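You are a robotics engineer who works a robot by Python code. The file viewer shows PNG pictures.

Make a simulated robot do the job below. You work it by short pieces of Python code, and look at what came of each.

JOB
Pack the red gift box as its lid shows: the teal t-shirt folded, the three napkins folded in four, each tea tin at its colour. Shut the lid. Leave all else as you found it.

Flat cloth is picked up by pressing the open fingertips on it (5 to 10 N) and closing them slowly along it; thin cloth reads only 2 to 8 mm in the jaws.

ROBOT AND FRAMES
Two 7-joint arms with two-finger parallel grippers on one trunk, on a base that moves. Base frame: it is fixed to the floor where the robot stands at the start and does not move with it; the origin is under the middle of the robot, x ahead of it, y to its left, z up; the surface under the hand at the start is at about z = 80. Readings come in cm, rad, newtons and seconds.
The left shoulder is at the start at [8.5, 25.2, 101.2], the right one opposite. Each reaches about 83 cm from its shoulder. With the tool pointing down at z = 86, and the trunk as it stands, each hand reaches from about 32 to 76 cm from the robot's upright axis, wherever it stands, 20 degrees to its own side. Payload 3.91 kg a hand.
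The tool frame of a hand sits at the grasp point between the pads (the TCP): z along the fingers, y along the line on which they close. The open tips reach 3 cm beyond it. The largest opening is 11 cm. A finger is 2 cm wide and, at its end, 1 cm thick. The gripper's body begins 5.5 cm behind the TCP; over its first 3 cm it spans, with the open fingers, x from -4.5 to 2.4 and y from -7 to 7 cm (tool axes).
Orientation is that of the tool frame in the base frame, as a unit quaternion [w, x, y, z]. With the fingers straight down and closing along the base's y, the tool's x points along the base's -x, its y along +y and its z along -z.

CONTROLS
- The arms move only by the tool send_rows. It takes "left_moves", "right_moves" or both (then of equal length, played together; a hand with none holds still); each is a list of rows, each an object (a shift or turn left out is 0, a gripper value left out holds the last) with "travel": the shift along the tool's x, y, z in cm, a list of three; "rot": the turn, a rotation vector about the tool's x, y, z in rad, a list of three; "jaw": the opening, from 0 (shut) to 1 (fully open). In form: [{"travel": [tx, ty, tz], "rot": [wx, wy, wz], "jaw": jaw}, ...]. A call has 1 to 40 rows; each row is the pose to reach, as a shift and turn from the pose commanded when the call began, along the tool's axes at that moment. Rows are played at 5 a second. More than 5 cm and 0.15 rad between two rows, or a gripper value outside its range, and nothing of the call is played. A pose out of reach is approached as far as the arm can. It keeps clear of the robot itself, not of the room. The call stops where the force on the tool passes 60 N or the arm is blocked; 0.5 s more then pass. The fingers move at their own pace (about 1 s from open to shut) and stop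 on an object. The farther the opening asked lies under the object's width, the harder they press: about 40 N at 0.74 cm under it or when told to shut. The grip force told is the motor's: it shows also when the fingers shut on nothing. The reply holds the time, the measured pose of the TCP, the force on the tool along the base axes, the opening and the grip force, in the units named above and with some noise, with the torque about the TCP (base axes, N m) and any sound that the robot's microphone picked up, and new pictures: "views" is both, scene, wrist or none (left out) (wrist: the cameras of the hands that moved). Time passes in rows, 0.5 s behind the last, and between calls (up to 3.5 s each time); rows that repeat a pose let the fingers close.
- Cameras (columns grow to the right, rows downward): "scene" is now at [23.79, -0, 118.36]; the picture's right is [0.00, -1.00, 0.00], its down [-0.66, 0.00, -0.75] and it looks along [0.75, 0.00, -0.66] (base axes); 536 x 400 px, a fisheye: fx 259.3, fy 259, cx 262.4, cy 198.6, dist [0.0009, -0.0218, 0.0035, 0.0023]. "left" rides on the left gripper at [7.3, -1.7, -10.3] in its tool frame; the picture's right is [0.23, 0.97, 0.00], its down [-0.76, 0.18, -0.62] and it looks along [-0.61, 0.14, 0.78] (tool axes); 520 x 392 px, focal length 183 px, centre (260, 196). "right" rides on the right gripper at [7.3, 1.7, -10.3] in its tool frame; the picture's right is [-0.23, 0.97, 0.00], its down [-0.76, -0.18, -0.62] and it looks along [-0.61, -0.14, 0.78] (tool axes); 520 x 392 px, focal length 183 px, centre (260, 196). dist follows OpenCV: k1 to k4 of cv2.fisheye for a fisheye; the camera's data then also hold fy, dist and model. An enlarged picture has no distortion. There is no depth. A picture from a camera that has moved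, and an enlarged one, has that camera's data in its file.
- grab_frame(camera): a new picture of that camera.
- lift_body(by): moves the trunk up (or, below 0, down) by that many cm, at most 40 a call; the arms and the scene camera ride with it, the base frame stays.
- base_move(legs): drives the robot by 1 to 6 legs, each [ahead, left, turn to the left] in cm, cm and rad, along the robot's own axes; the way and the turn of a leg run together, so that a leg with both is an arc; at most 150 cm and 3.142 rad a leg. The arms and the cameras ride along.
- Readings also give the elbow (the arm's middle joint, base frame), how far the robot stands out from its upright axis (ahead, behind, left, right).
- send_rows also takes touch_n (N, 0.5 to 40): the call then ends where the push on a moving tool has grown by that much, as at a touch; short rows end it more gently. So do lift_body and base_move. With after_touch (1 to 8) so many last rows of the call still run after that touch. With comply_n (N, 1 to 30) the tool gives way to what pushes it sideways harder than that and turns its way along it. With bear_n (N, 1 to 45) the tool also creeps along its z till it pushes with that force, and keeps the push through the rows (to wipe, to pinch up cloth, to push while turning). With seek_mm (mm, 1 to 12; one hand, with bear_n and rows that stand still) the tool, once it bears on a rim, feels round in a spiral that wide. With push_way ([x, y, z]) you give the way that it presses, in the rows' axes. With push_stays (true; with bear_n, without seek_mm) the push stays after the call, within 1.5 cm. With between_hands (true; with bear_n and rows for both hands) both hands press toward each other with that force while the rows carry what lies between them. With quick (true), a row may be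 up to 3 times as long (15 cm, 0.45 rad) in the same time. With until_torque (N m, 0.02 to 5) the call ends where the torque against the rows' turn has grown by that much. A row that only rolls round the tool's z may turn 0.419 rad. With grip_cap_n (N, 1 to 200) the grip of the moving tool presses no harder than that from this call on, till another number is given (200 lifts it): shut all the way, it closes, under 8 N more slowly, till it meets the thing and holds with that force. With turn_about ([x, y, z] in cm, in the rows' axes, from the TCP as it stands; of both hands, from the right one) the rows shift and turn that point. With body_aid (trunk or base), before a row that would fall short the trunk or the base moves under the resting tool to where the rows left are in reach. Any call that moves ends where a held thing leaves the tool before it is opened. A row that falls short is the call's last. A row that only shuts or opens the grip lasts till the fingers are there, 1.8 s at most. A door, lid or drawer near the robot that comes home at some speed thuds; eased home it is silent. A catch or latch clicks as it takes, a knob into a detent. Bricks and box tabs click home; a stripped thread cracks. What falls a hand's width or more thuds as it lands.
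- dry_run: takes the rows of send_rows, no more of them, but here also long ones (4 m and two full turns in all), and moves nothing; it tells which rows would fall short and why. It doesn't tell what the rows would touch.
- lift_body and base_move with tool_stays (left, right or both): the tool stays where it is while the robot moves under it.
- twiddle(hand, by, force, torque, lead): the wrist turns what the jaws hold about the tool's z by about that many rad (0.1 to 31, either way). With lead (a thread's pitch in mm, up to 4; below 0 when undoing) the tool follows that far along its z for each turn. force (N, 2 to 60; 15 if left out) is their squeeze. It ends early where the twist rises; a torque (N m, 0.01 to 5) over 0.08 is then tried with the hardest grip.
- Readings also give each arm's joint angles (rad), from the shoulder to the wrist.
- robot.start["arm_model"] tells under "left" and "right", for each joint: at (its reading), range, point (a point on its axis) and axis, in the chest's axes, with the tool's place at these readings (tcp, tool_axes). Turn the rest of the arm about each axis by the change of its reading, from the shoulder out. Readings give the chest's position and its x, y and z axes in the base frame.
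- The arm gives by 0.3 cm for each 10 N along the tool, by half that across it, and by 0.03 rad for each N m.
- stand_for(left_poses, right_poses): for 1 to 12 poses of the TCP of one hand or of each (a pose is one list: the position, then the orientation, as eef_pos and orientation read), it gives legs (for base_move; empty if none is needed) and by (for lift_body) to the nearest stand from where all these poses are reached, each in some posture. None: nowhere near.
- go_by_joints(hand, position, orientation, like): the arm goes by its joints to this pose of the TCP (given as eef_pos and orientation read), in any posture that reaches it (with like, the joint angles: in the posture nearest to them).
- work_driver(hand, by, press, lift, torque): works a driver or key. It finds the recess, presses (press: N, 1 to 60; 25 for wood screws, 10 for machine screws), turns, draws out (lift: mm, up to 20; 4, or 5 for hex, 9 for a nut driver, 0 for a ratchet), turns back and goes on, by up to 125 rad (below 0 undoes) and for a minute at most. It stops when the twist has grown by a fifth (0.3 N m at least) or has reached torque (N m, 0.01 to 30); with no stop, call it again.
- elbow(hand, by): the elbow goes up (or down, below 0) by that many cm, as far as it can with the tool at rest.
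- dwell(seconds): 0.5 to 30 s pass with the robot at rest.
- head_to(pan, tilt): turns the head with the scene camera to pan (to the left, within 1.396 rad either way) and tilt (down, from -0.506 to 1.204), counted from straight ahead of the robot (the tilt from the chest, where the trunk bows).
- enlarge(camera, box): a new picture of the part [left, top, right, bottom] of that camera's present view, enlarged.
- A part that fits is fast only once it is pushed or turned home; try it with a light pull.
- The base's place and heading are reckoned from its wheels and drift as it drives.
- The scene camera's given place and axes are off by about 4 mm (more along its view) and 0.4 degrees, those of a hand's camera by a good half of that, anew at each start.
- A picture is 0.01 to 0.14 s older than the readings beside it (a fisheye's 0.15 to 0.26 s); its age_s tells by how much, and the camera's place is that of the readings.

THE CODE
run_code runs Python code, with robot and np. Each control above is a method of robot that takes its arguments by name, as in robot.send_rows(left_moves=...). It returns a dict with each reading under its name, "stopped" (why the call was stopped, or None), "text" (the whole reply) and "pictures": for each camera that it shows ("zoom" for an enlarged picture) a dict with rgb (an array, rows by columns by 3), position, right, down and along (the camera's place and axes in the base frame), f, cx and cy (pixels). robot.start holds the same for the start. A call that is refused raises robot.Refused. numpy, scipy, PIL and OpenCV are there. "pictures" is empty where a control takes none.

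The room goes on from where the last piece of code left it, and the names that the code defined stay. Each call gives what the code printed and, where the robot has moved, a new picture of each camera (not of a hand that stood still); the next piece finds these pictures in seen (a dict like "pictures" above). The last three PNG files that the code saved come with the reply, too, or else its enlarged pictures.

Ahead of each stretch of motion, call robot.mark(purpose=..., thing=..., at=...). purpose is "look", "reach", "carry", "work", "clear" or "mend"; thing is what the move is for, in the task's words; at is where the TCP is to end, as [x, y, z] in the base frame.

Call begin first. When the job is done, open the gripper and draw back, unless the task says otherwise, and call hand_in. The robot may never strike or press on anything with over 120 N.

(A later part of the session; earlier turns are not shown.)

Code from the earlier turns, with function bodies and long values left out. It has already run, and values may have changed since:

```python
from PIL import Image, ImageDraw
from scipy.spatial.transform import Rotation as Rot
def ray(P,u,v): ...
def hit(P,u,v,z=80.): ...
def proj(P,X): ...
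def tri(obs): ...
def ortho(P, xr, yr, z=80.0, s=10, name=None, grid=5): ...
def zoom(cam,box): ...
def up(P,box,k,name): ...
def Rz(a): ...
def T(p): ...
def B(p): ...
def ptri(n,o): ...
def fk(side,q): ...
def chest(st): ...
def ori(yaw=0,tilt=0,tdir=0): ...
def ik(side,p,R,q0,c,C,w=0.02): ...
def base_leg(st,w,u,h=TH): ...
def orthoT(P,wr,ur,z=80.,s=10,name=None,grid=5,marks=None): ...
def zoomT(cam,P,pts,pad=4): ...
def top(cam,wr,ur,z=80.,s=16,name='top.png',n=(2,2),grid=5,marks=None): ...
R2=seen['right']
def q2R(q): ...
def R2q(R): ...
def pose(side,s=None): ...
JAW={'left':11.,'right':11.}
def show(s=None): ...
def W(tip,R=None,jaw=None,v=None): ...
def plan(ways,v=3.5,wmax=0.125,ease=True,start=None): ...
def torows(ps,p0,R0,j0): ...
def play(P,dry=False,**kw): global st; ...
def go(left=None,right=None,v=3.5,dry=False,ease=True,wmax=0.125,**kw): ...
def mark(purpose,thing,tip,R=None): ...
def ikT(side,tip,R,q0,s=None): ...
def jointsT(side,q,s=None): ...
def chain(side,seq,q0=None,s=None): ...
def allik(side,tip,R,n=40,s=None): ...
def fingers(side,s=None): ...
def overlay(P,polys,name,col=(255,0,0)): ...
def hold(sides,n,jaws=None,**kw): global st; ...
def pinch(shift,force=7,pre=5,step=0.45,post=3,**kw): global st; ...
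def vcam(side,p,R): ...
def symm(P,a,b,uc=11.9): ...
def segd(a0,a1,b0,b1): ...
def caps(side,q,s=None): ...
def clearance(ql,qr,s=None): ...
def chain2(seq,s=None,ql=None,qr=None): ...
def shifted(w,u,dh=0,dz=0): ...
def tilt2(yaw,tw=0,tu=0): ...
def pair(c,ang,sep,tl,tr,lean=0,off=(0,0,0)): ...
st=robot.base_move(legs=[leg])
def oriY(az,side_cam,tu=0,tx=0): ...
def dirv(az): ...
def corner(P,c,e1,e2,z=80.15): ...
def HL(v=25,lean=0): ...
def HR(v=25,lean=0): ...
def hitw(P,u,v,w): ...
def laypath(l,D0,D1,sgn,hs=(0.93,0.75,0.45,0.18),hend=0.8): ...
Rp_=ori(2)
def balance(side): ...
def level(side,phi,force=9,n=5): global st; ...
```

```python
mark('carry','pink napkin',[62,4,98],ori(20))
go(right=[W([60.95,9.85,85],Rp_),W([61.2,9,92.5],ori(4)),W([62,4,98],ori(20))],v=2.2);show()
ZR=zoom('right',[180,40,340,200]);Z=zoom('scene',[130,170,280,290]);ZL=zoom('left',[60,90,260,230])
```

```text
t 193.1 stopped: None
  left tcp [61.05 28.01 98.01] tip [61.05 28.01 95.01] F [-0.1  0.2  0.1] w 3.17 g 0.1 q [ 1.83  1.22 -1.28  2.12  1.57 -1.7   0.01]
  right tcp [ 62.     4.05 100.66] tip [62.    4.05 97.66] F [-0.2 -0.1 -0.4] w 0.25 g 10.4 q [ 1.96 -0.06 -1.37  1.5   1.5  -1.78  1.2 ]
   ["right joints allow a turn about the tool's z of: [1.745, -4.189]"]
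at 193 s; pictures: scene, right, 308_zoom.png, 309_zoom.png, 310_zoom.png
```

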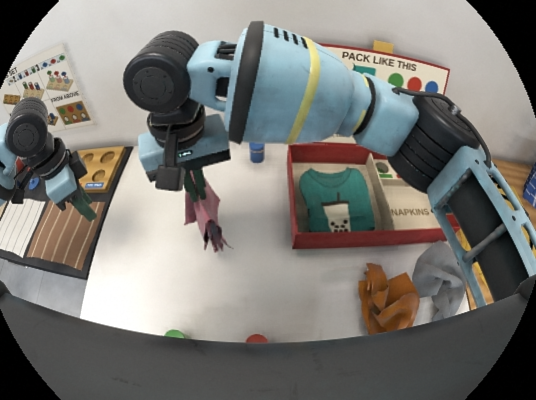

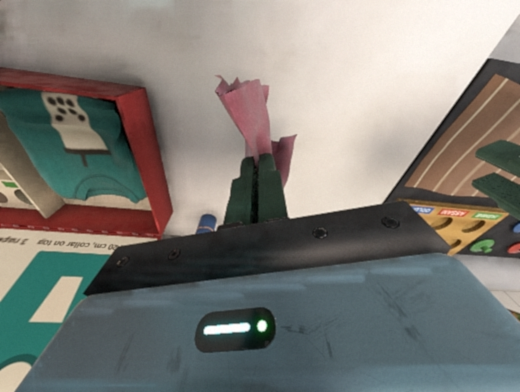

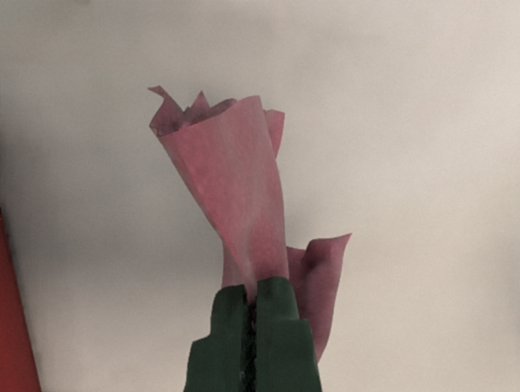

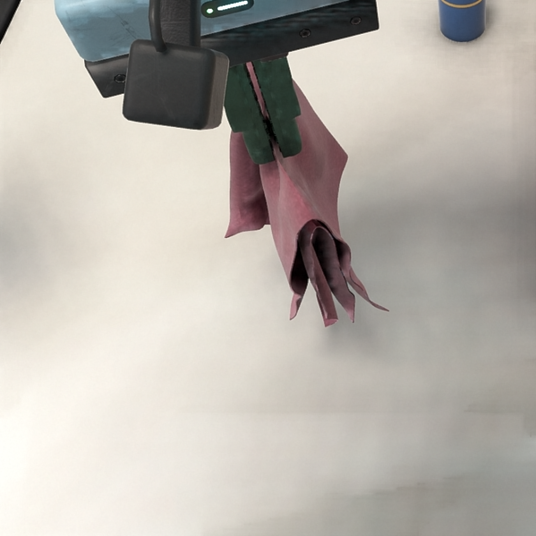

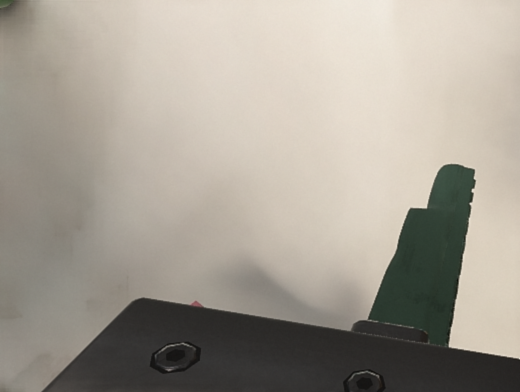

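```python
un=-45.0
mark('carry','pink napkin',[80,un,95.5],HR(0,20))
A=dict(right=[W([66,-12,101],ori(45)),W([74,-34,101],Rz(-0.2)@HR(0,12)),W([80,un,96],HR(0,20))],v=3.2)
go(**A,dry=True);go(**A);show()
ZR=zoom('right',[150,20,370,210]);Z=zoom('scene',[360,100,470,245])
```

```text
every row is in reach
t 197.4 stopped: None
  left tcp [61.05 28.01 98.  ] tip [61.05 28.01 95.  ] F [0.1 0.4 0.1] w 3.17 g 0.1 q [ 1.83  1.22 -1.28  2.12  1.57 -1.7   0.02]
  right tcp [ 78.96 -45.09  98.94] tip [ 79.98 -45.1   96.12] F [ 0.  -0.3 -0.3] w 0.25 g 10.7 q [ 1.91  1.03 -1.36  1.58  1.34 -1.39 -1.03]
   ["right joints allow a turn about the tool's z of: [4.014, -1.92]"]
at 197 s; pictures: scene, right, 314_zoom.png, 315_zoom.png
```

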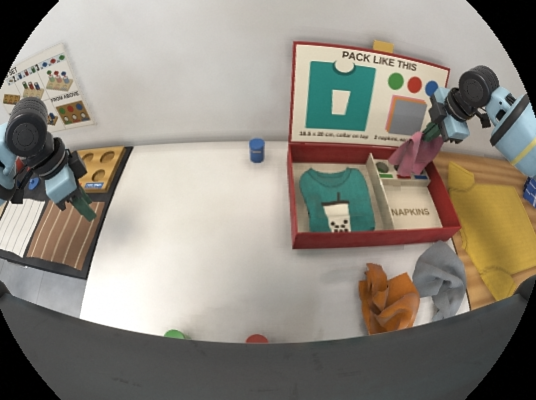

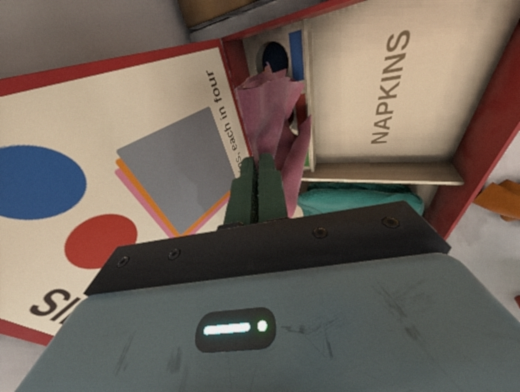

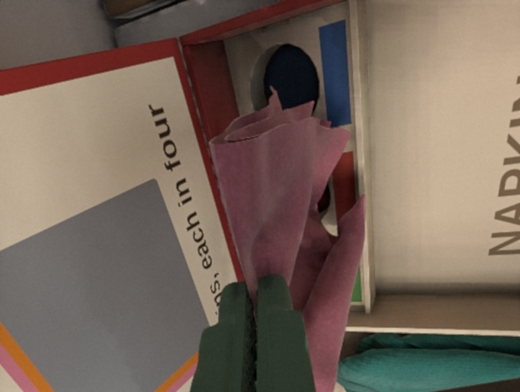

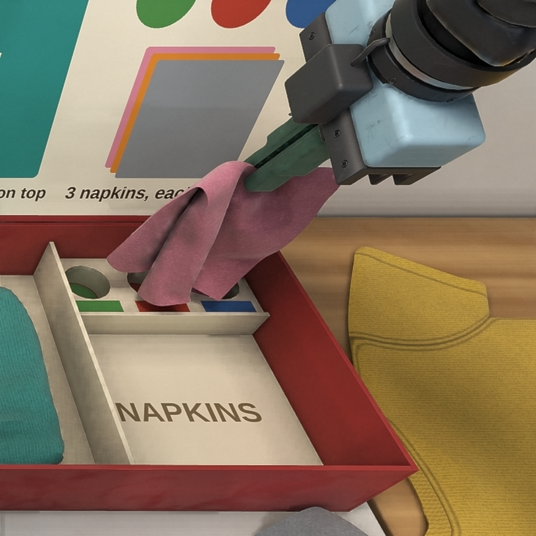

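```python
def lw(yaw,lean): return Rot.from_rotvec([0,-np.radians(lean),0]).as_matrix()@ori(yaw)
mark('carry','pink napkin',[80,un,95.5],lw(-90,20))
A=dict(right=[W([78.5,un,97.5],lw(30,18)),W([78.5,un,97.5],lw(-30,18)),W([80,un,96],lw(-90,20))],v=3,wmax=0.14)
go(**A,dry=True);go(**A);show()
ZR=zoom('right',[150,20,370,210]);Z=zoom('scene',[360,100,470,245])
```

```text
every row is in reach
t 202.9 stopped: None
  left tcp [61.05 28.01 97.99] tip [61.05 28.01 94.99] F [-0.   0.4 -0.1] w 3.17 g 0.1 q [ 1.83  1.22 -1.28  2.12  1.57 -1.7   0.02]
  right tcp [ 78.92 -44.95  98.8 ] tip [ 79.96 -44.94  95.99] F [ 0.  -0.1 -0.3] w 0.25 g 10.7 q [ 1.79  1.02 -1.2   1.58  1.28 -1.44  2.09]
   ["right joints allow a turn about the tool's z of: [0.873, -5.061]"]
at 203 s; pictures: scene, right, 319_zoom.png, 320_zoom.png
```

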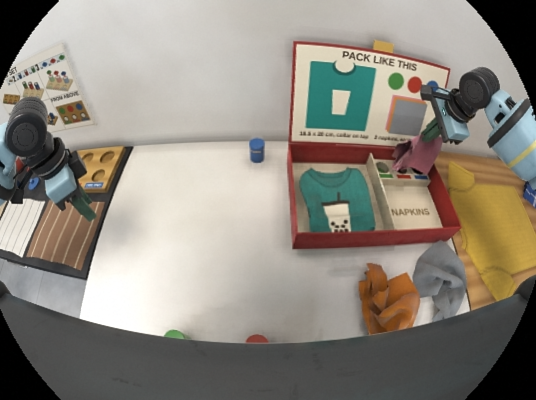

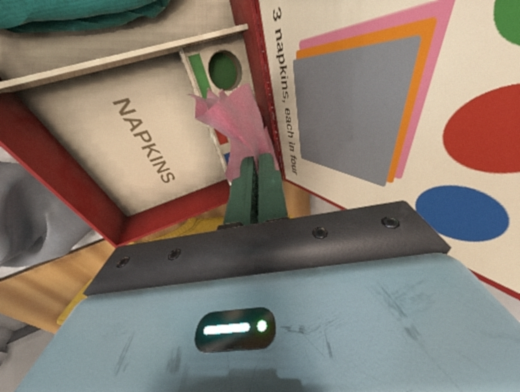

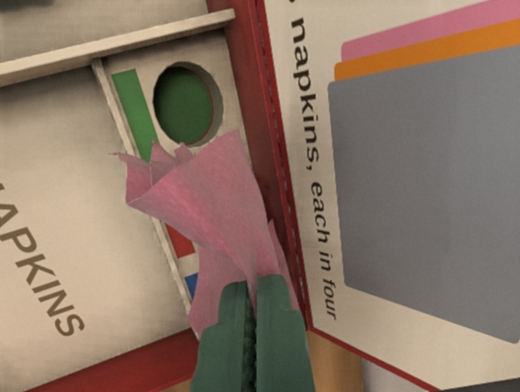

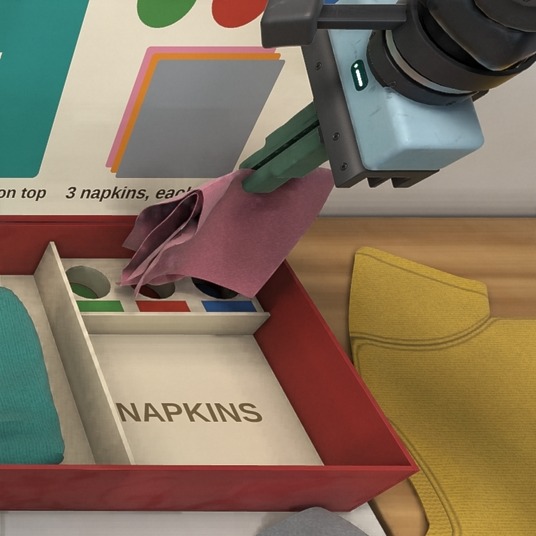

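```python
mark('carry','pink napkin',[65.7,un,81.2],lw(-90,4))
pa=[(80,93.6,22),(76.5,91.8,25),(72.5,89.3,25),(69,86.3,20),(66.8,83.5,11),(65.7,81.3,4)]
A=dict(right=[W([w,un,z],lw(-90,l)) for w,z,l in pa],v=1.5)
go(**A,dry=True);go(**A);show()
ZR=zoom('right',[190,40,400,210]);Z=zoom('scene',[370,150,470,245])
```

```text
every row is in reach
t 206.7 stopped: None
  left tcp [61.03 28.01 98.  ] tip [61.03 28.02 95.  ] F [0.3 0.2 0. ] w 3.17 g 0.0 q [ 1.83  1.22 -1.28  2.12  1.57 -1.7   0.02]
  right tcp [ 65.42 -44.85  84.4 ] tip [ 65.63 -44.85  81.41] F [-0.3 -0.2  1. ] w 0.29 g 11.0 q [ 1.55  1.21 -1.35  1.87  1.31 -1.36  2.23]
   ["right joints allow a turn about the tool's z of: [0.698, -5.236]"]
at 207 s; pictures: scene, right, 324_zoom.png, 325_zoom.png
```

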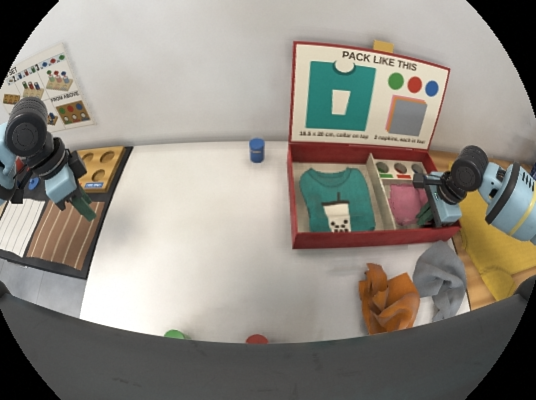

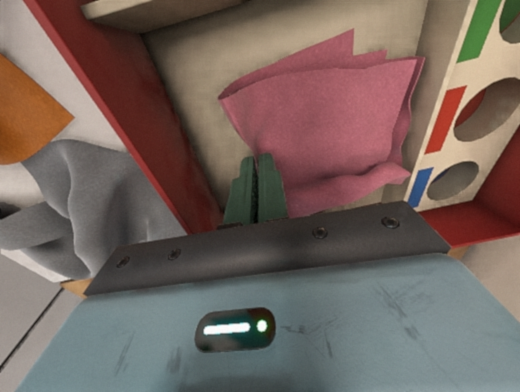

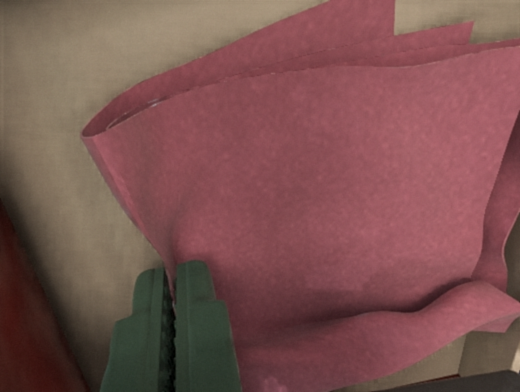

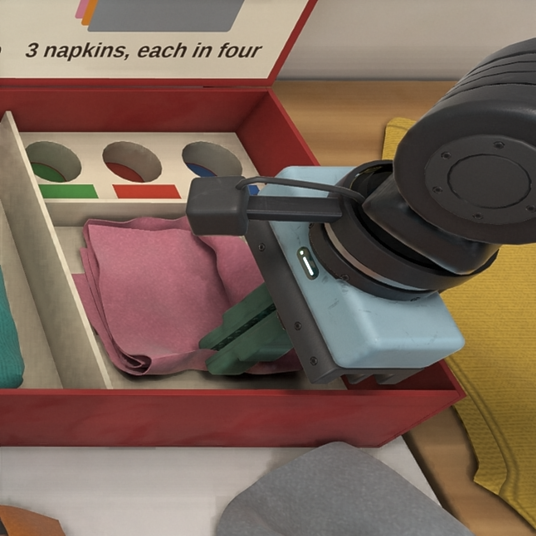

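```python
mark('clear','pink napkin',[66,un,93],ori(-75))
go(right=[W([65.5,un,81.5],None,2.0,v=0.12),W([65.3,un,84.5],lw(-90,2),2.2,v=1.5),W([66,un,93],ori(-80),3.2)],v=3);show()
PR=top('right',(58,82),(-57,-33),z=80.8,s=32,name='tr.png',n=(1,1),grid=2)
PS=top('scene',(58,82),(-57,-33),z=80.8,s=32,name='top.png',n=(1,1),grid=2)
```

```text
t 209.2 stopped: None
  left tcp [61.05 28.01 97.99] tip [61.05 28.01 94.99] F [0.3 0.2 0.1] w 3.17 g 0.1 q [ 1.83  1.22 -1.28  2.12  1.57 -1.7   0.02]
  right tcp [ 66.01 -45.07  95.93] tip [ 66.01 -45.07  92.93] F [ 0.1 -0.1 -0.3] w 3.17 g 0.1 q [ 1.73  1.2  -1.22  1.86  1.5  -1.68  2.03]
   ["right joints allow a turn about the tool's z of: [0.873, -4.887]"]
at 209 s; pictures: scene, right, tr.png, top.png
```

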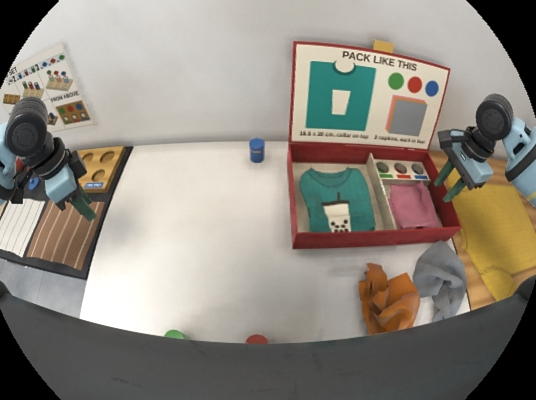

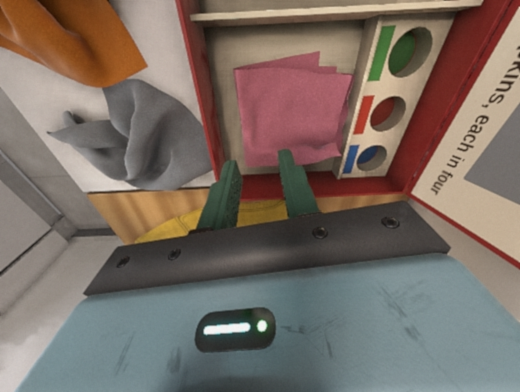

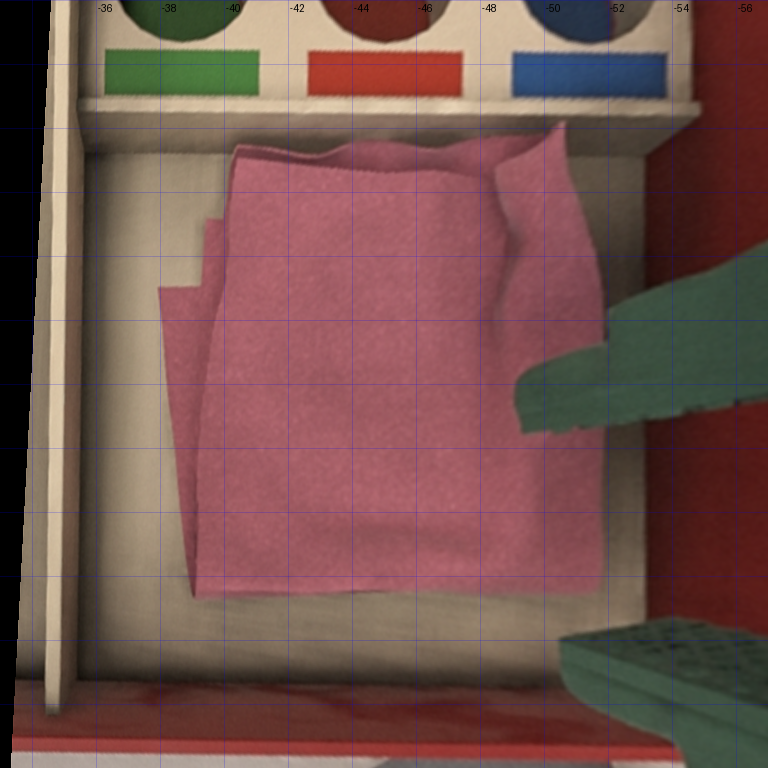

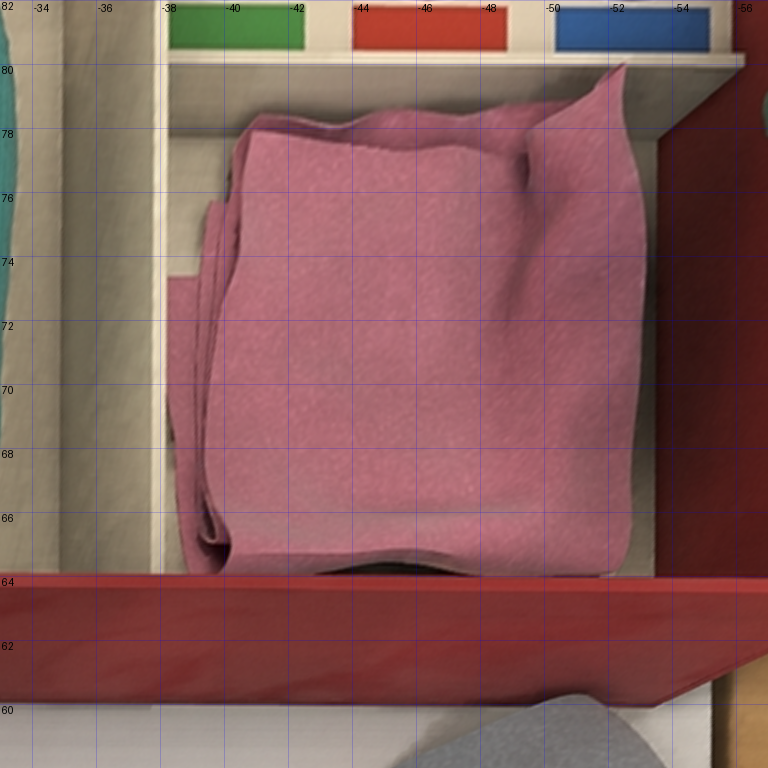

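```python
ZR=zoom('right',[225,40,360,130]);Z=zoom('scene',[382,180,440,232])
```

```text
at 209 s; pictures: 333_zoom.png, 334_zoom.png
```

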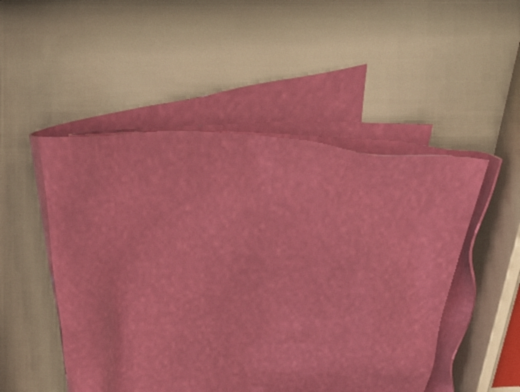

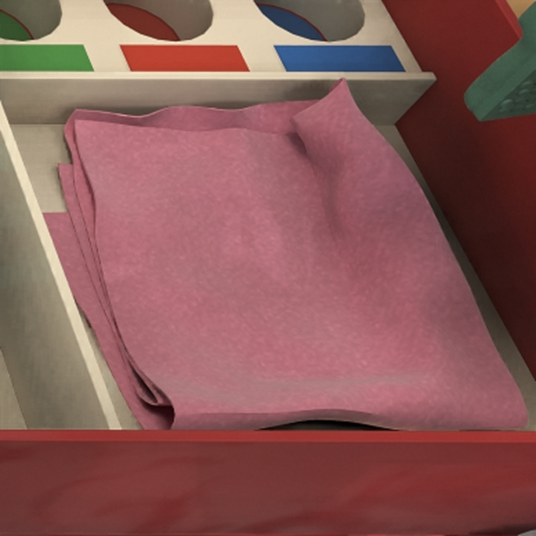

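```python
Rd=ori(-90,10,90)
mark('mend','pink napkin',[74.6,-37.7,80.3],Rd)
go(right=[W([70,-39.5,88],ori(-88,6,90),0.0),W([71.6,-37.6,83.5],Rd,0.0)],v=2.5);show()
PR=top('right',(66,80),(-45,-33),z=80.3,s=45,name='tr.png',n=(1,1),grid=1,marks=[(71.6,-38.58)])
```

```text
t 211.3 stopped: None
  left tcp [61.05 28.01 98.  ] tip [61.05 28.01 95.  ] F [0.3 0.2 0. ] w 3.17 g 0.0 q [ 1.83  1.22 -1.28  2.12  1.57 -1.7   0.02]
  right tcp [ 71.62 -38.17  86.42] tip [ 71.61 -37.67  83.46] F [ 0.1 -0.1 -0.1] w 0.0 g 27.9 q [ 1.6   0.96 -1.26  1.62  1.47 -1.44  2.18]
   ["right joints allow a turn about the tool's z of: [0.698, -5.061]"]
at 211 s; pictures: scene, right, tr.png
```

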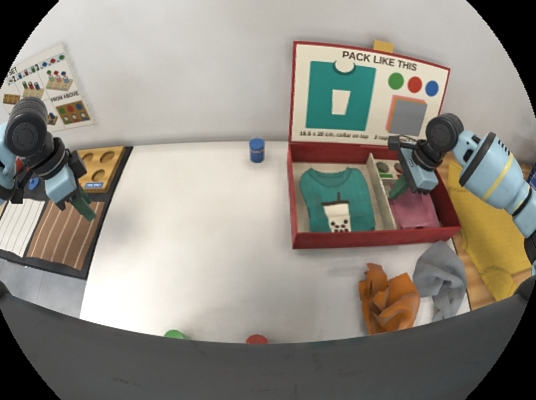

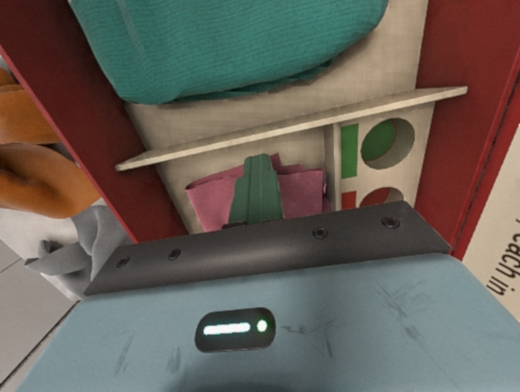

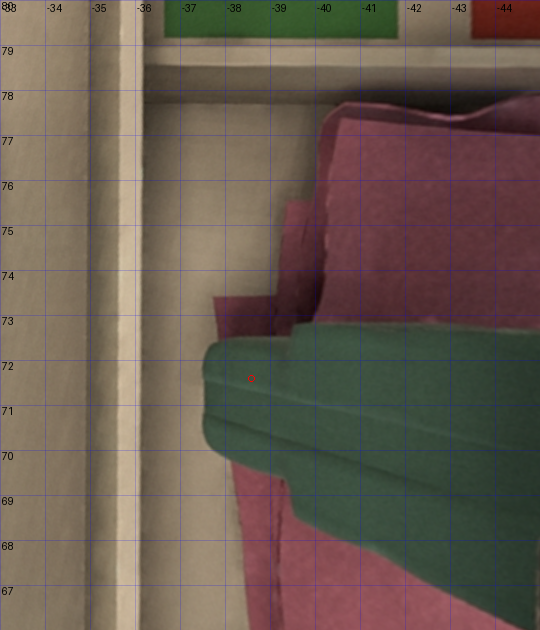

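```python
def slide(side,d,force=4,pre=5,n=6,post=1):
    global st
    p,R=pose(side);d=R.T@np.array(d,float);j=JAW[side]/11
    rows=[dict(jaw=j)]*pre+[dict(travel=[float(x) for x in d*(i/n)],jaw=j) for i in range(1,n+1)];rows+=[rows[-1]]*post
    st=robot.send_rows(**{side+'_moves':rows},bear_n=force);return st
mark('mend','pink napkin',[75,-37.7,80.3],Rd)
go(right=[W([71.9,-37.7,81.0],Rd)],v=1.5)
slide('right',[3.0,-0.2,0]);show()
p,R=pose('right');tp=p+3*R[:,2]
mark('clear','pink napkin',[68,-42,92],ori(-70))
go(right=[W(tp+[0,-0.3,3],Rd,v=1.5),W([72,-40,88],ori(-85,5,90)),W([68,-42,92],ori(-70),3.2)],v=3)
PR=top('right',(58,82),(-57,-33),z=80.8,s=32,name='tr.png',n=(1,1),grid=2)
Z=zoom('scene',[382,180,440,232]);Image.fromarray(Z['rgb']).save('z.png')
```

```text
t 215.2 stopped: None
  left tcp [61.02 28.02 98.01] tip [61.02 28.02 95.01] F [0.  0.2 0.1] w 3.17 g 0.0 q [ 1.83  1.22 -1.28  2.12  1.57 -1.7   0.02]
  right tcp [ 74.91 -38.16  83.18] tip [ 74.9  -37.64  80.23] F [-1.  -0.9  4.7] w 0.0 g 28.1 q [ 1.59  0.86 -1.29  1.41  1.46 -1.39  2.08]
   ["right joints allow a turn about the tool's z of: [0.873, -5.061]"]
at 217 s; pictures: scene, right, tr.png, z.png
```

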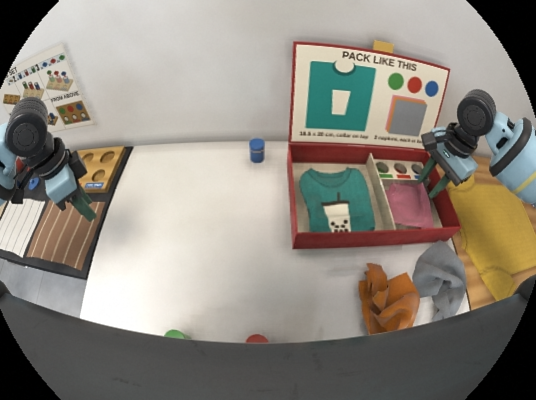

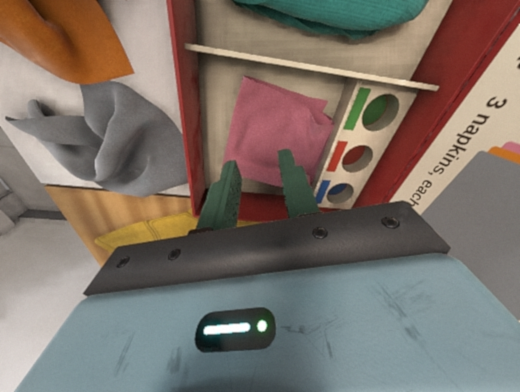

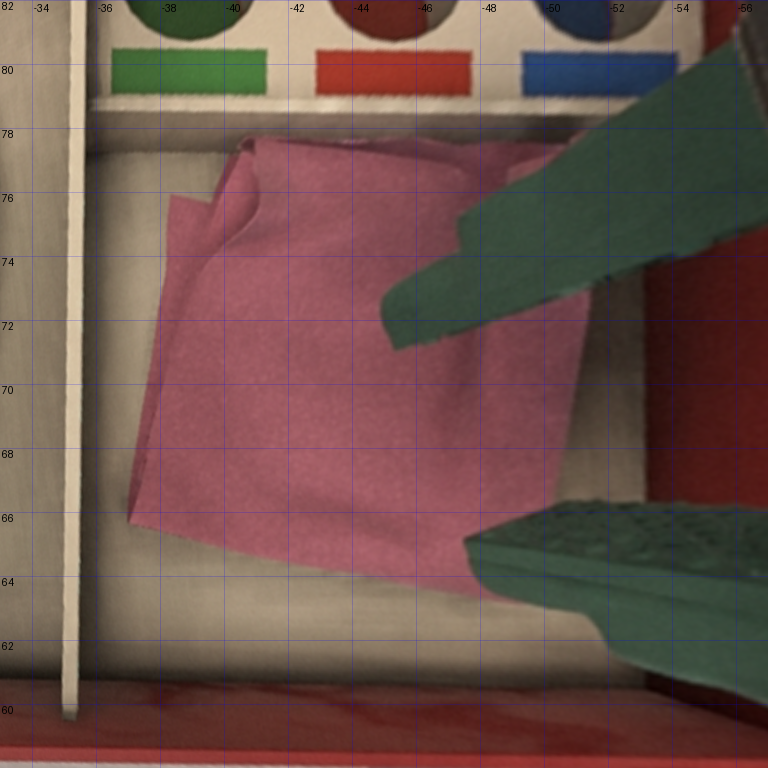

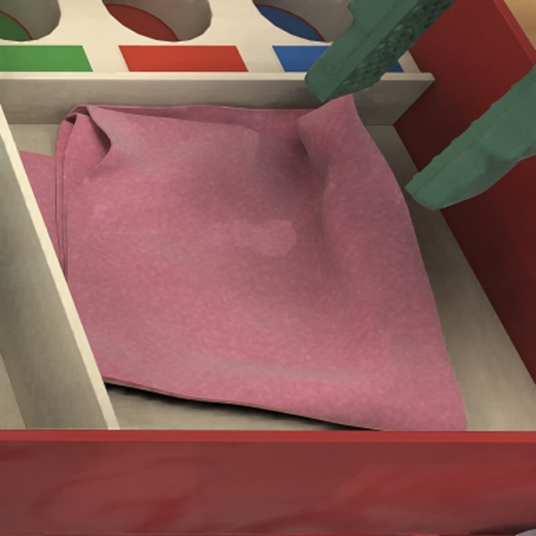

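```python
Z=zoom('scene',[350,255,430,345]);ZR=zoom('right',[0,0,150,110]);Zg=zoom('right',[0,70,200,210])
Image.fromarray(Z['rgb']).save('a.png');Image.fromarray(ZR['rgb']).save('b.png')
orthoT([R2,Z],(34,60),(-44,-22),80.2,34,'top.png',2)
```

```text
at 217 s; pictures: a.png, b.png, top.png
```

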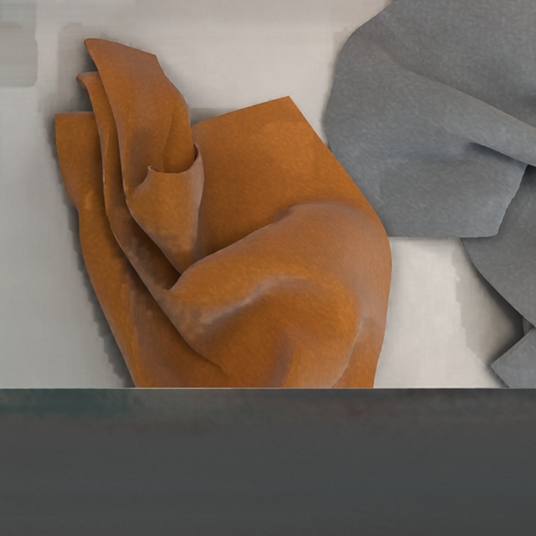

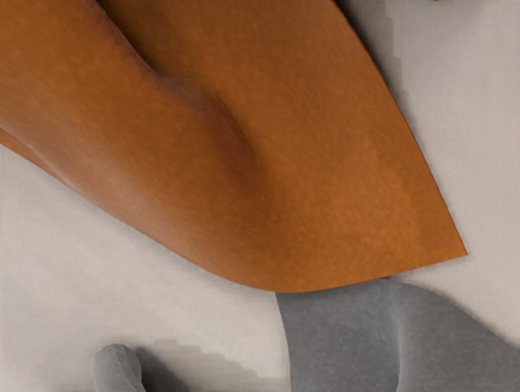

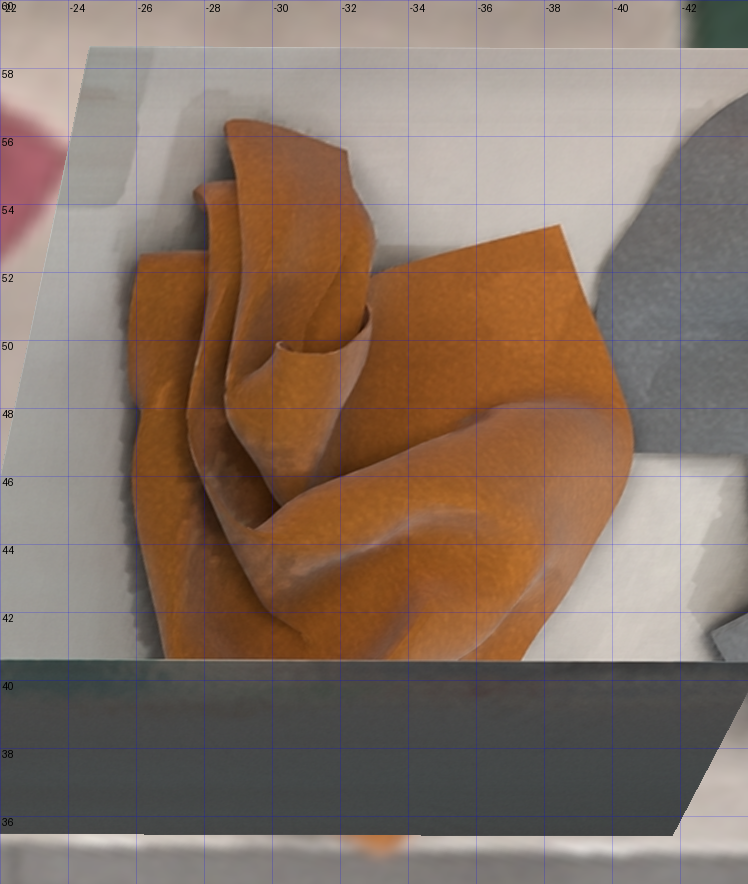

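```python
azE=152;RE=oriY(azE,1,0)
cE=np.array([53.5,-38.4,80.])+dirv(azE)*1.7
mark('reach','orange napkin',cE+[0,0,5.5],RE)
A=dict(right=[W([60,-40,93],ori(-10)),W([54,-38.3,90],ori(40),3.0),W(cE+[0,0,5.5],RE,3.0)],v=3.5,wmax=0.14)
go(**A,dry=True);go(**A);show()
PR=top('right',(46,58),(-44,-31),z=80.1,s=45,name='tr.png',n=(1,1),grid=1,marks=[cE])
```

```text
every row is in reach
t 221.5 stopped: None
  left tcp [61.05 28.01 98.01] tip [61.05 28.01 95.01] F [ 0.2  0.4 -0.1] w 3.17 g 0.1 q [ 1.83  1.22 -1.28  2.12  1.57 -1.7   0.02]
  right tcp [ 51.98 -37.55  88.53] tip [ 51.99 -37.55  85.53] F [ 0.3 -0.1  0. ] w 2.92 g 0.1 q [ 1.56  1.35 -1.36  2.41  1.33 -1.48 -0.02]
   ["right joints allow a turn about the tool's z of: [2.967, -2.967]"]
at 222 s; pictures: scene, right, tr.png
```

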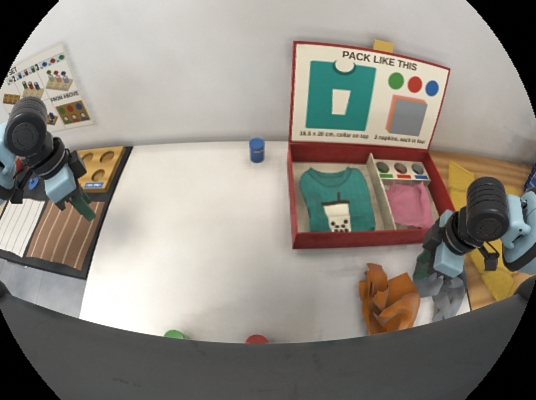

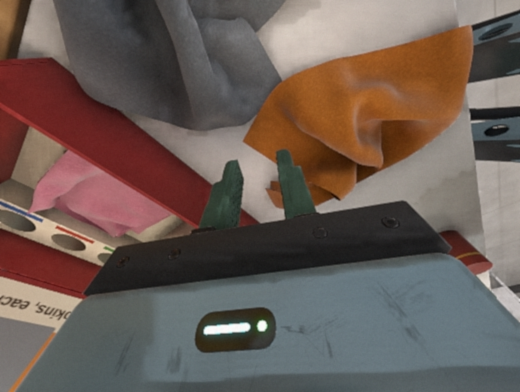

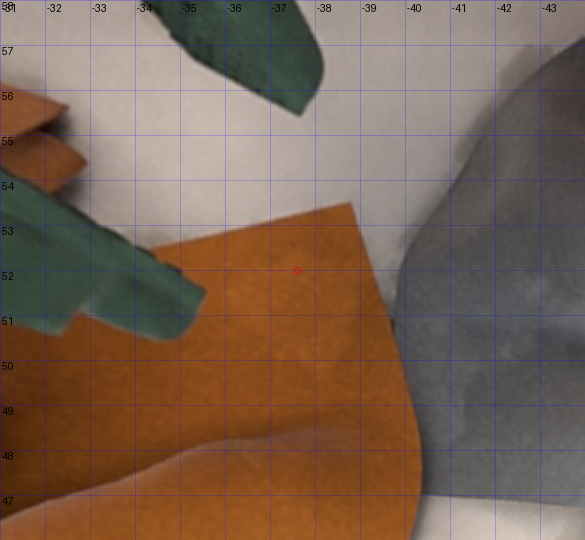

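```python
def cop(side):
    p,R=pose(side);F=R.T@T(st[side+'_force']);M=R.T@T(st[side+'_wrist_torque'])*100
    return (M[0]+3*F[1])/F[2],-F[2]
def press_level(sides,force=8,tries=3):
    global st
    hold(sides,6,bear_n=force)
    for k in range(tries):
        ph={}
        for sd in sides:
            y,f=cop(sd);a=st[sd+'_width']/2+0.5;print(' ',sd,'load %.1f N at y %.2f of %.1f'%(f,y,a),'z',pose(sd)[1][:,2].round(3))
            ph[sd]=0. if abs(y)<0.55*a else (-np.sign(y)*0.012 if abs(y)>0.85*a else -np.sign(y)*0.006)
        if not any(ph.values()): break
        st=robot.send_rows(**{sd+'_moves':[dict(rot=[float(ph[sd]),0,0],jaw=JAW[sd]/11)]*4 for sd in sides},bear_n=force)
cE=np.array([53.5,-38.8,80.])+dirv(azE)*1.95
mark('reach','orange napkin',cE,RE)
go(right=[W(cE+[0,0,0.45],RE)],v=2.5)
mark('work','orange napkin',cE,RE)
press_level(['right'])
pinch({'right':[0,0,0]},force=7,pre=1,step=0.6,post=1);show()
ZR=zoom('right',[200,100,330,200])
```

```text
right load 7.8 N at y 2.18 of 2.0 z [-0.002 -0.001 -1.   ]
  right load 7.7 N at y 1.03 of 2.0 z [-0.011  0.006 -1.   ]
t 227.9 stopped: None
  left tcp [61.02 28.03 98.01] tip [61.02 28.03 95.01] F [0.2 0.5 0. ] w 3.17 g 0.0 q [ 1.83  1.22 -1.28  2.12  1.57 -1.7   0.02]
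  right tcp [ 51.74 -37.88  82.82] tip [ 51.71 -37.88  79.82] F [-0.2 -0.5  7.7] w 0.18 g 40.1 q [ 1.48  1.32 -1.48  2.34  1.18 -1.36 -0.03]
   ["right joints allow a turn about the tool's z of: [2.967, -2.967]"]
at 228 s; pictures: scene, right, 358_zoom.png
```

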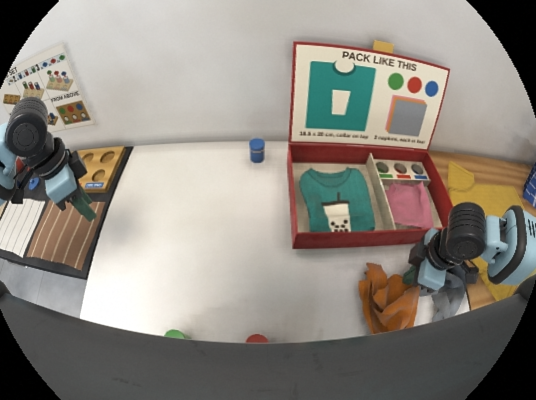

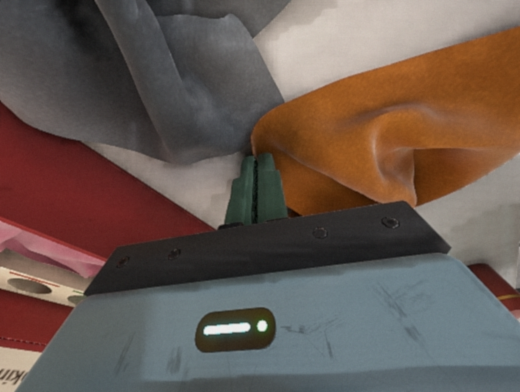

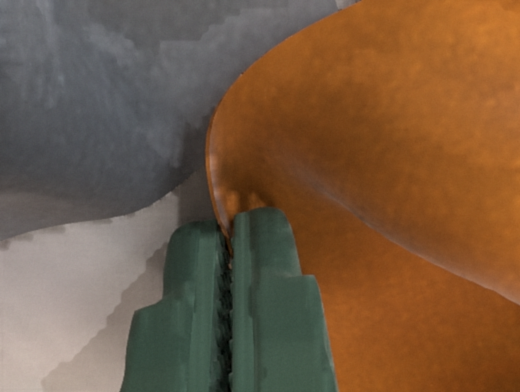

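```python
mark('carry','orange napkin',[65,5,118],HR(25,0))
A=dict(right=[W([52.3,-37,88],ori(64)),W([54,-31,101],Rz(-0.3)@HR(8,0)),W([54,-15,110],Rz(-0.1)@HR(18,-5)),W([58,0,115],HR(25,-5)),W([65,6,118],HR(28,0))],
       left=[W([61,28,95.3],ori(-55)),W([61,28.5,96],ori(-65,8,-90)),W([62,29,96.5],ori(-75,18,-90)),W([63,29,97],ori(-85,30,-90)),W([64,29,97],ori(-90,42,-90))],v=3.2)
go(**A,dry=True);go(**A);show()
Z=zoom('scene',[110,70,260,270]);ZR=zoom('right',[170,0,350,200]);ZL=zoom('left',[170,60,370,230])
```

```text
every row is in reach
t 232.8 stopped: None
  left tcp [64.11 31.04 99.22] tip [64.09 29.04 96.99] F [ 0.   0.2 -0.1] w 3.17 g 0.0 q [ 1.62  1.38 -1.15  1.75  2.2  -1.37 -1.27]
  right tcp [ 64.98   4.44 120.58] tip [ 64.96   5.87 117.94] F [ 0.4  0.1 -0.1] w 0.18 g 40.1 q [ 2.24  0.08 -1.15  1.4   1.82 -1.54 -0.15]
   ["left joints allow a turn about the tool's z of: [1.745, -4.363]", "right joints allow a turn about the tool's z of: [3.491, -2.793]"]
at 233 s; pictures: scene, right, left, 362_zoom.png, 363_zoom.png, 364_zoom.png
```

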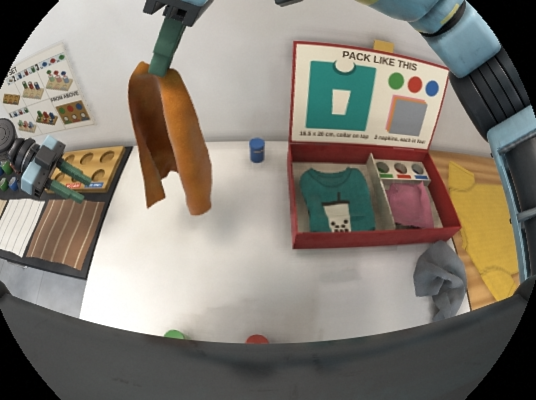

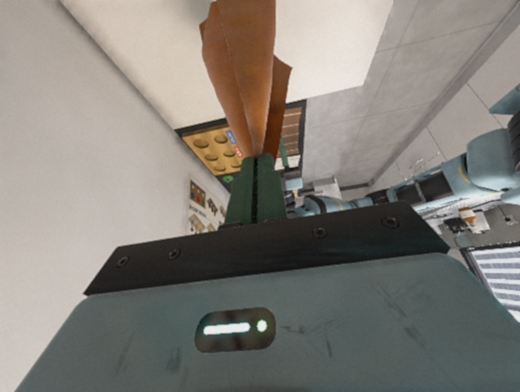

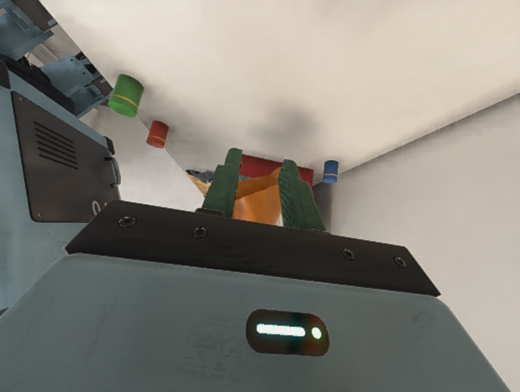

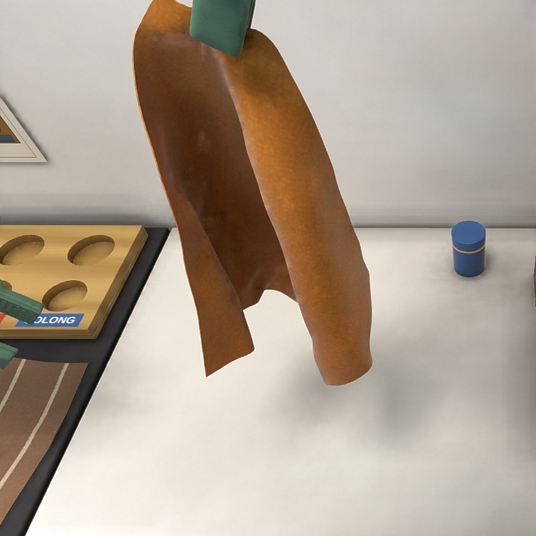

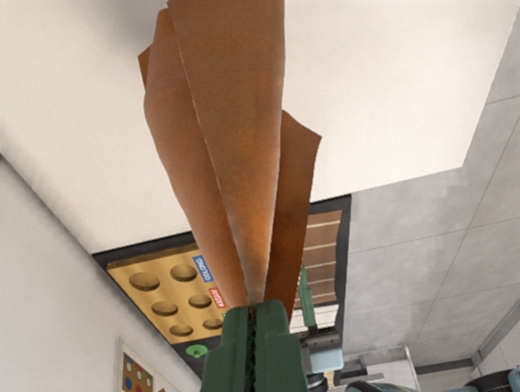

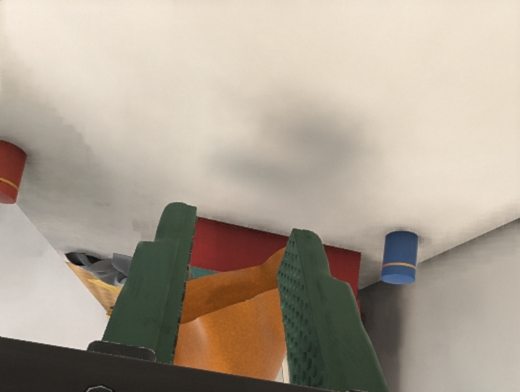

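```python
F0=ptri('F',[(Z,206,377),(ZR,321,137)])
F1=ptri('F bottom edge',[(Z,254,350),(ZR,283,110)])
def epi(P,u,v,Q,pts):
    # which of Q's listed pixels lies on the ray of P(u,v)
    for a in pts: ptri('  cand %s'%(a,),[(P,u,v),(Q,*a)])
epi(Z,196,270,ZR,[(312,180),(307,210),(303,240)])
print('dist from grip',np.linalg.norm(F0-np.array([65,5.9,118])))
Z2=zoom('scene',[135,150,215,230]);ZR2=zoom('right',[250,40,320,120])
```

```text
F [59.1 13.  97.9] [[8.6, 3.2], [0.3, 8.9]]
F bottom edge [61.8 10.4 97.5] [[7.3, 2.6], [0.7, 8.9]]
  cand (312, 180) [ 61.   10.4 106.2] [[17.0, 8.1], [1.3, 17.6]]
  cand (307, 210) [ 61.5  11.4 106.3] [[2.5, 1.4], [0.1, 2.5]]
  cand (303, 240) [ 61.9  12.1 106.7] [[-11.8, -8.4], [0.6, -12.2]]
dist from grip 22.1274751803179
at 236 s; pictures: 366_zoom.png, 367_zoom.png
```

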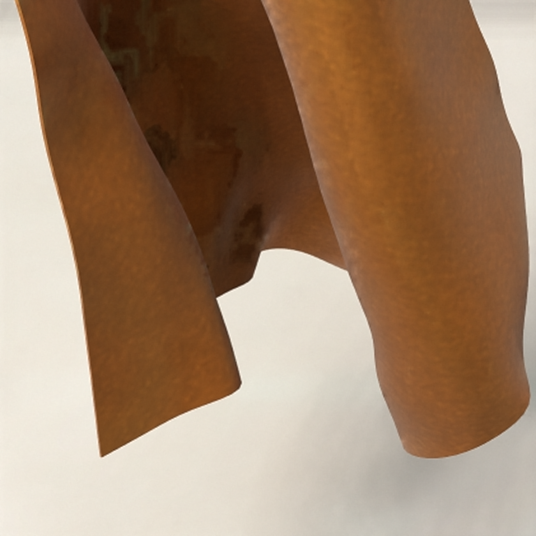

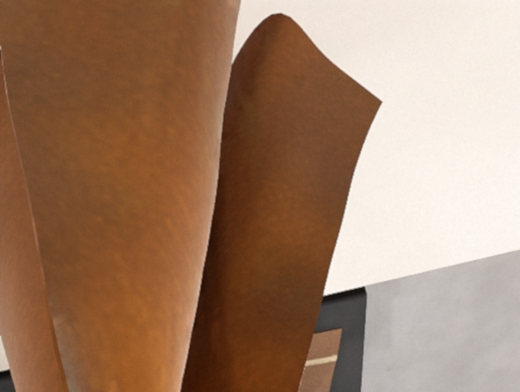

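```python
Rr_=Rz(np.radians(-40))@HR(28,0);g=np.array([65,5.9,118.])
Fp=g+Rz(np.radians(-40))@(F0-g);print(Fp)
Rl_=ori(-84,80,-84)
pre=Fp+[0.6,0.5,1.5]-7*Rl_[:,2]
chain2([(([65,25,99],ori(-88,60,-88)),(g,Rz(-0.35)@HR(28,0))),((pre,Rl_),(g,Rr_)),((Fp+[0.6,-1,1.3],Rl_),(g,Rr_)),(([65,22,105],ori(-90,40,-90)),([65,3,114],HR(25))),(([65,25,110],ori(-90,5,-90)),([65,2,110],HR(25)))])
mark('reach','orange napkin',pre,Rl_)
A=dict(left=[W(pre,Rl_,4.5)],right=[W(g,Rr_)],v=2,wmax=0.09)
go(**A,dry=True)
```

```text
[65.0245549  15.08589628 97.86933025]
[65 25 99] [ 65.   6. 118.] err 0.0 0.0 (np.float64(30.9), 'up', 'body') [ 1.4  1.4 -1.   1.7  2.5 -1.2 -1.4] [ 2.3  0.1 -1.2  1.5  1.7 -1.5  0.3]
[ 65.  22. 101.] [ 65.   6. 118.] err 0.0 0.0 (np.float64(29.5), 'up', 'body') [ 1.   1.3 -0.7  1.7  2.8 -1.1 -1.6] [ 2.4  0.1 -1.3  1.6  1.6 -1.5  0.7]
[66. 14. 99.] [ 65.   6. 118.] err 0.0 0.0 (np.float64(25.9), 'body', 'body') [ 1.1  1.2 -0.8  1.9  2.6 -0.9 -1.4] [ 2.4  0.1 -1.3  1.6  1.6 -1.5  0.7]
[ 65  22 105] [ 65   3 114] err 0.0 0.0 (np.float64(24.2), 'body', 'body') [ 1.6  1.2 -0.8  1.8  2.1 -1.5 -0.9] [ 2.2  0.2 -1.2  1.5  1.8 -1.6 -0.1]
[ 65  25 110] [ 65   2 110] err 0.0 0.0 (np.float64(19.8), 'body', 'body') [ 2.1  1.  -1.2  1.8  1.8 -2.  -0.7] [ 2.1  0.2 -1.2  1.6  1.7 -1.5 -0.1]
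every row is in reach
at 237 s; pictures: scene
```

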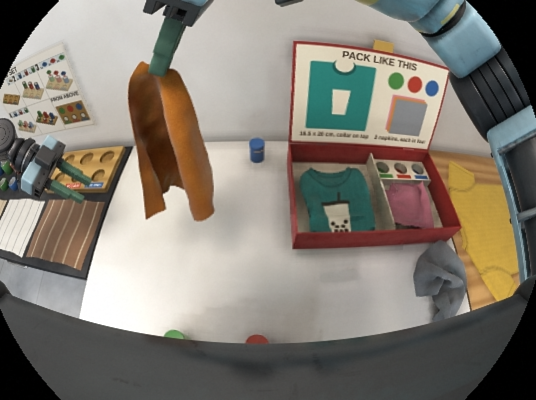

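```python
pre=pre+[0,0.5,-1.5]
mark('reach','orange napkin',pre,Rl_)
go(left=[W(pre,Rl_,4.5)],right=[W(g,Rr_)],v=2,wmax=0.09);show()
st=robot.dwell(seconds=2)
a1=robot.grab_frame(camera='left')['pictures']['left']
st=robot.dwell(seconds=0.5)
a2=robot.grab_frame(camera='left')['pictures']['left']
print(np.abs(a1['rgb'].astype(int)-a2['rgb']).max(2).__gt__(30).sum())
Z=zoom('scene',[70,120,230,280]);ZL=zoom('left',[180,70,360,220]);ZR=zoom('right',[170,0,350,200])
```

```text
t 239.1 stopped: None
  left tcp [64.54 25.86 99.6 ] tip [64.84 22.91 99.1 ] F [ 0.3  0.1 -0.4] w 4.46 g 0.1 q [ 1.22  1.36 -1.01  1.72  2.87 -1.11 -1.71]
  right tcp [ 64.1    4.75 120.66] tip [ 65.01   5.84 118.02] F [ 0.3 -0.1 -0.1] w 0.18 g 40.0 q [ 2.37  0.09 -1.27  1.58  1.62 -1.5   0.69]
   ["left joints allow a turn about the tool's z of: [1.396, -4.712]", "right joints allow a turn about the tool's z of: [2.269, -3.665]"]
385
at 242 s; pictures: scene, right, left, 375_zoom.png, 376_zoom.png, 377_zoom.png
```

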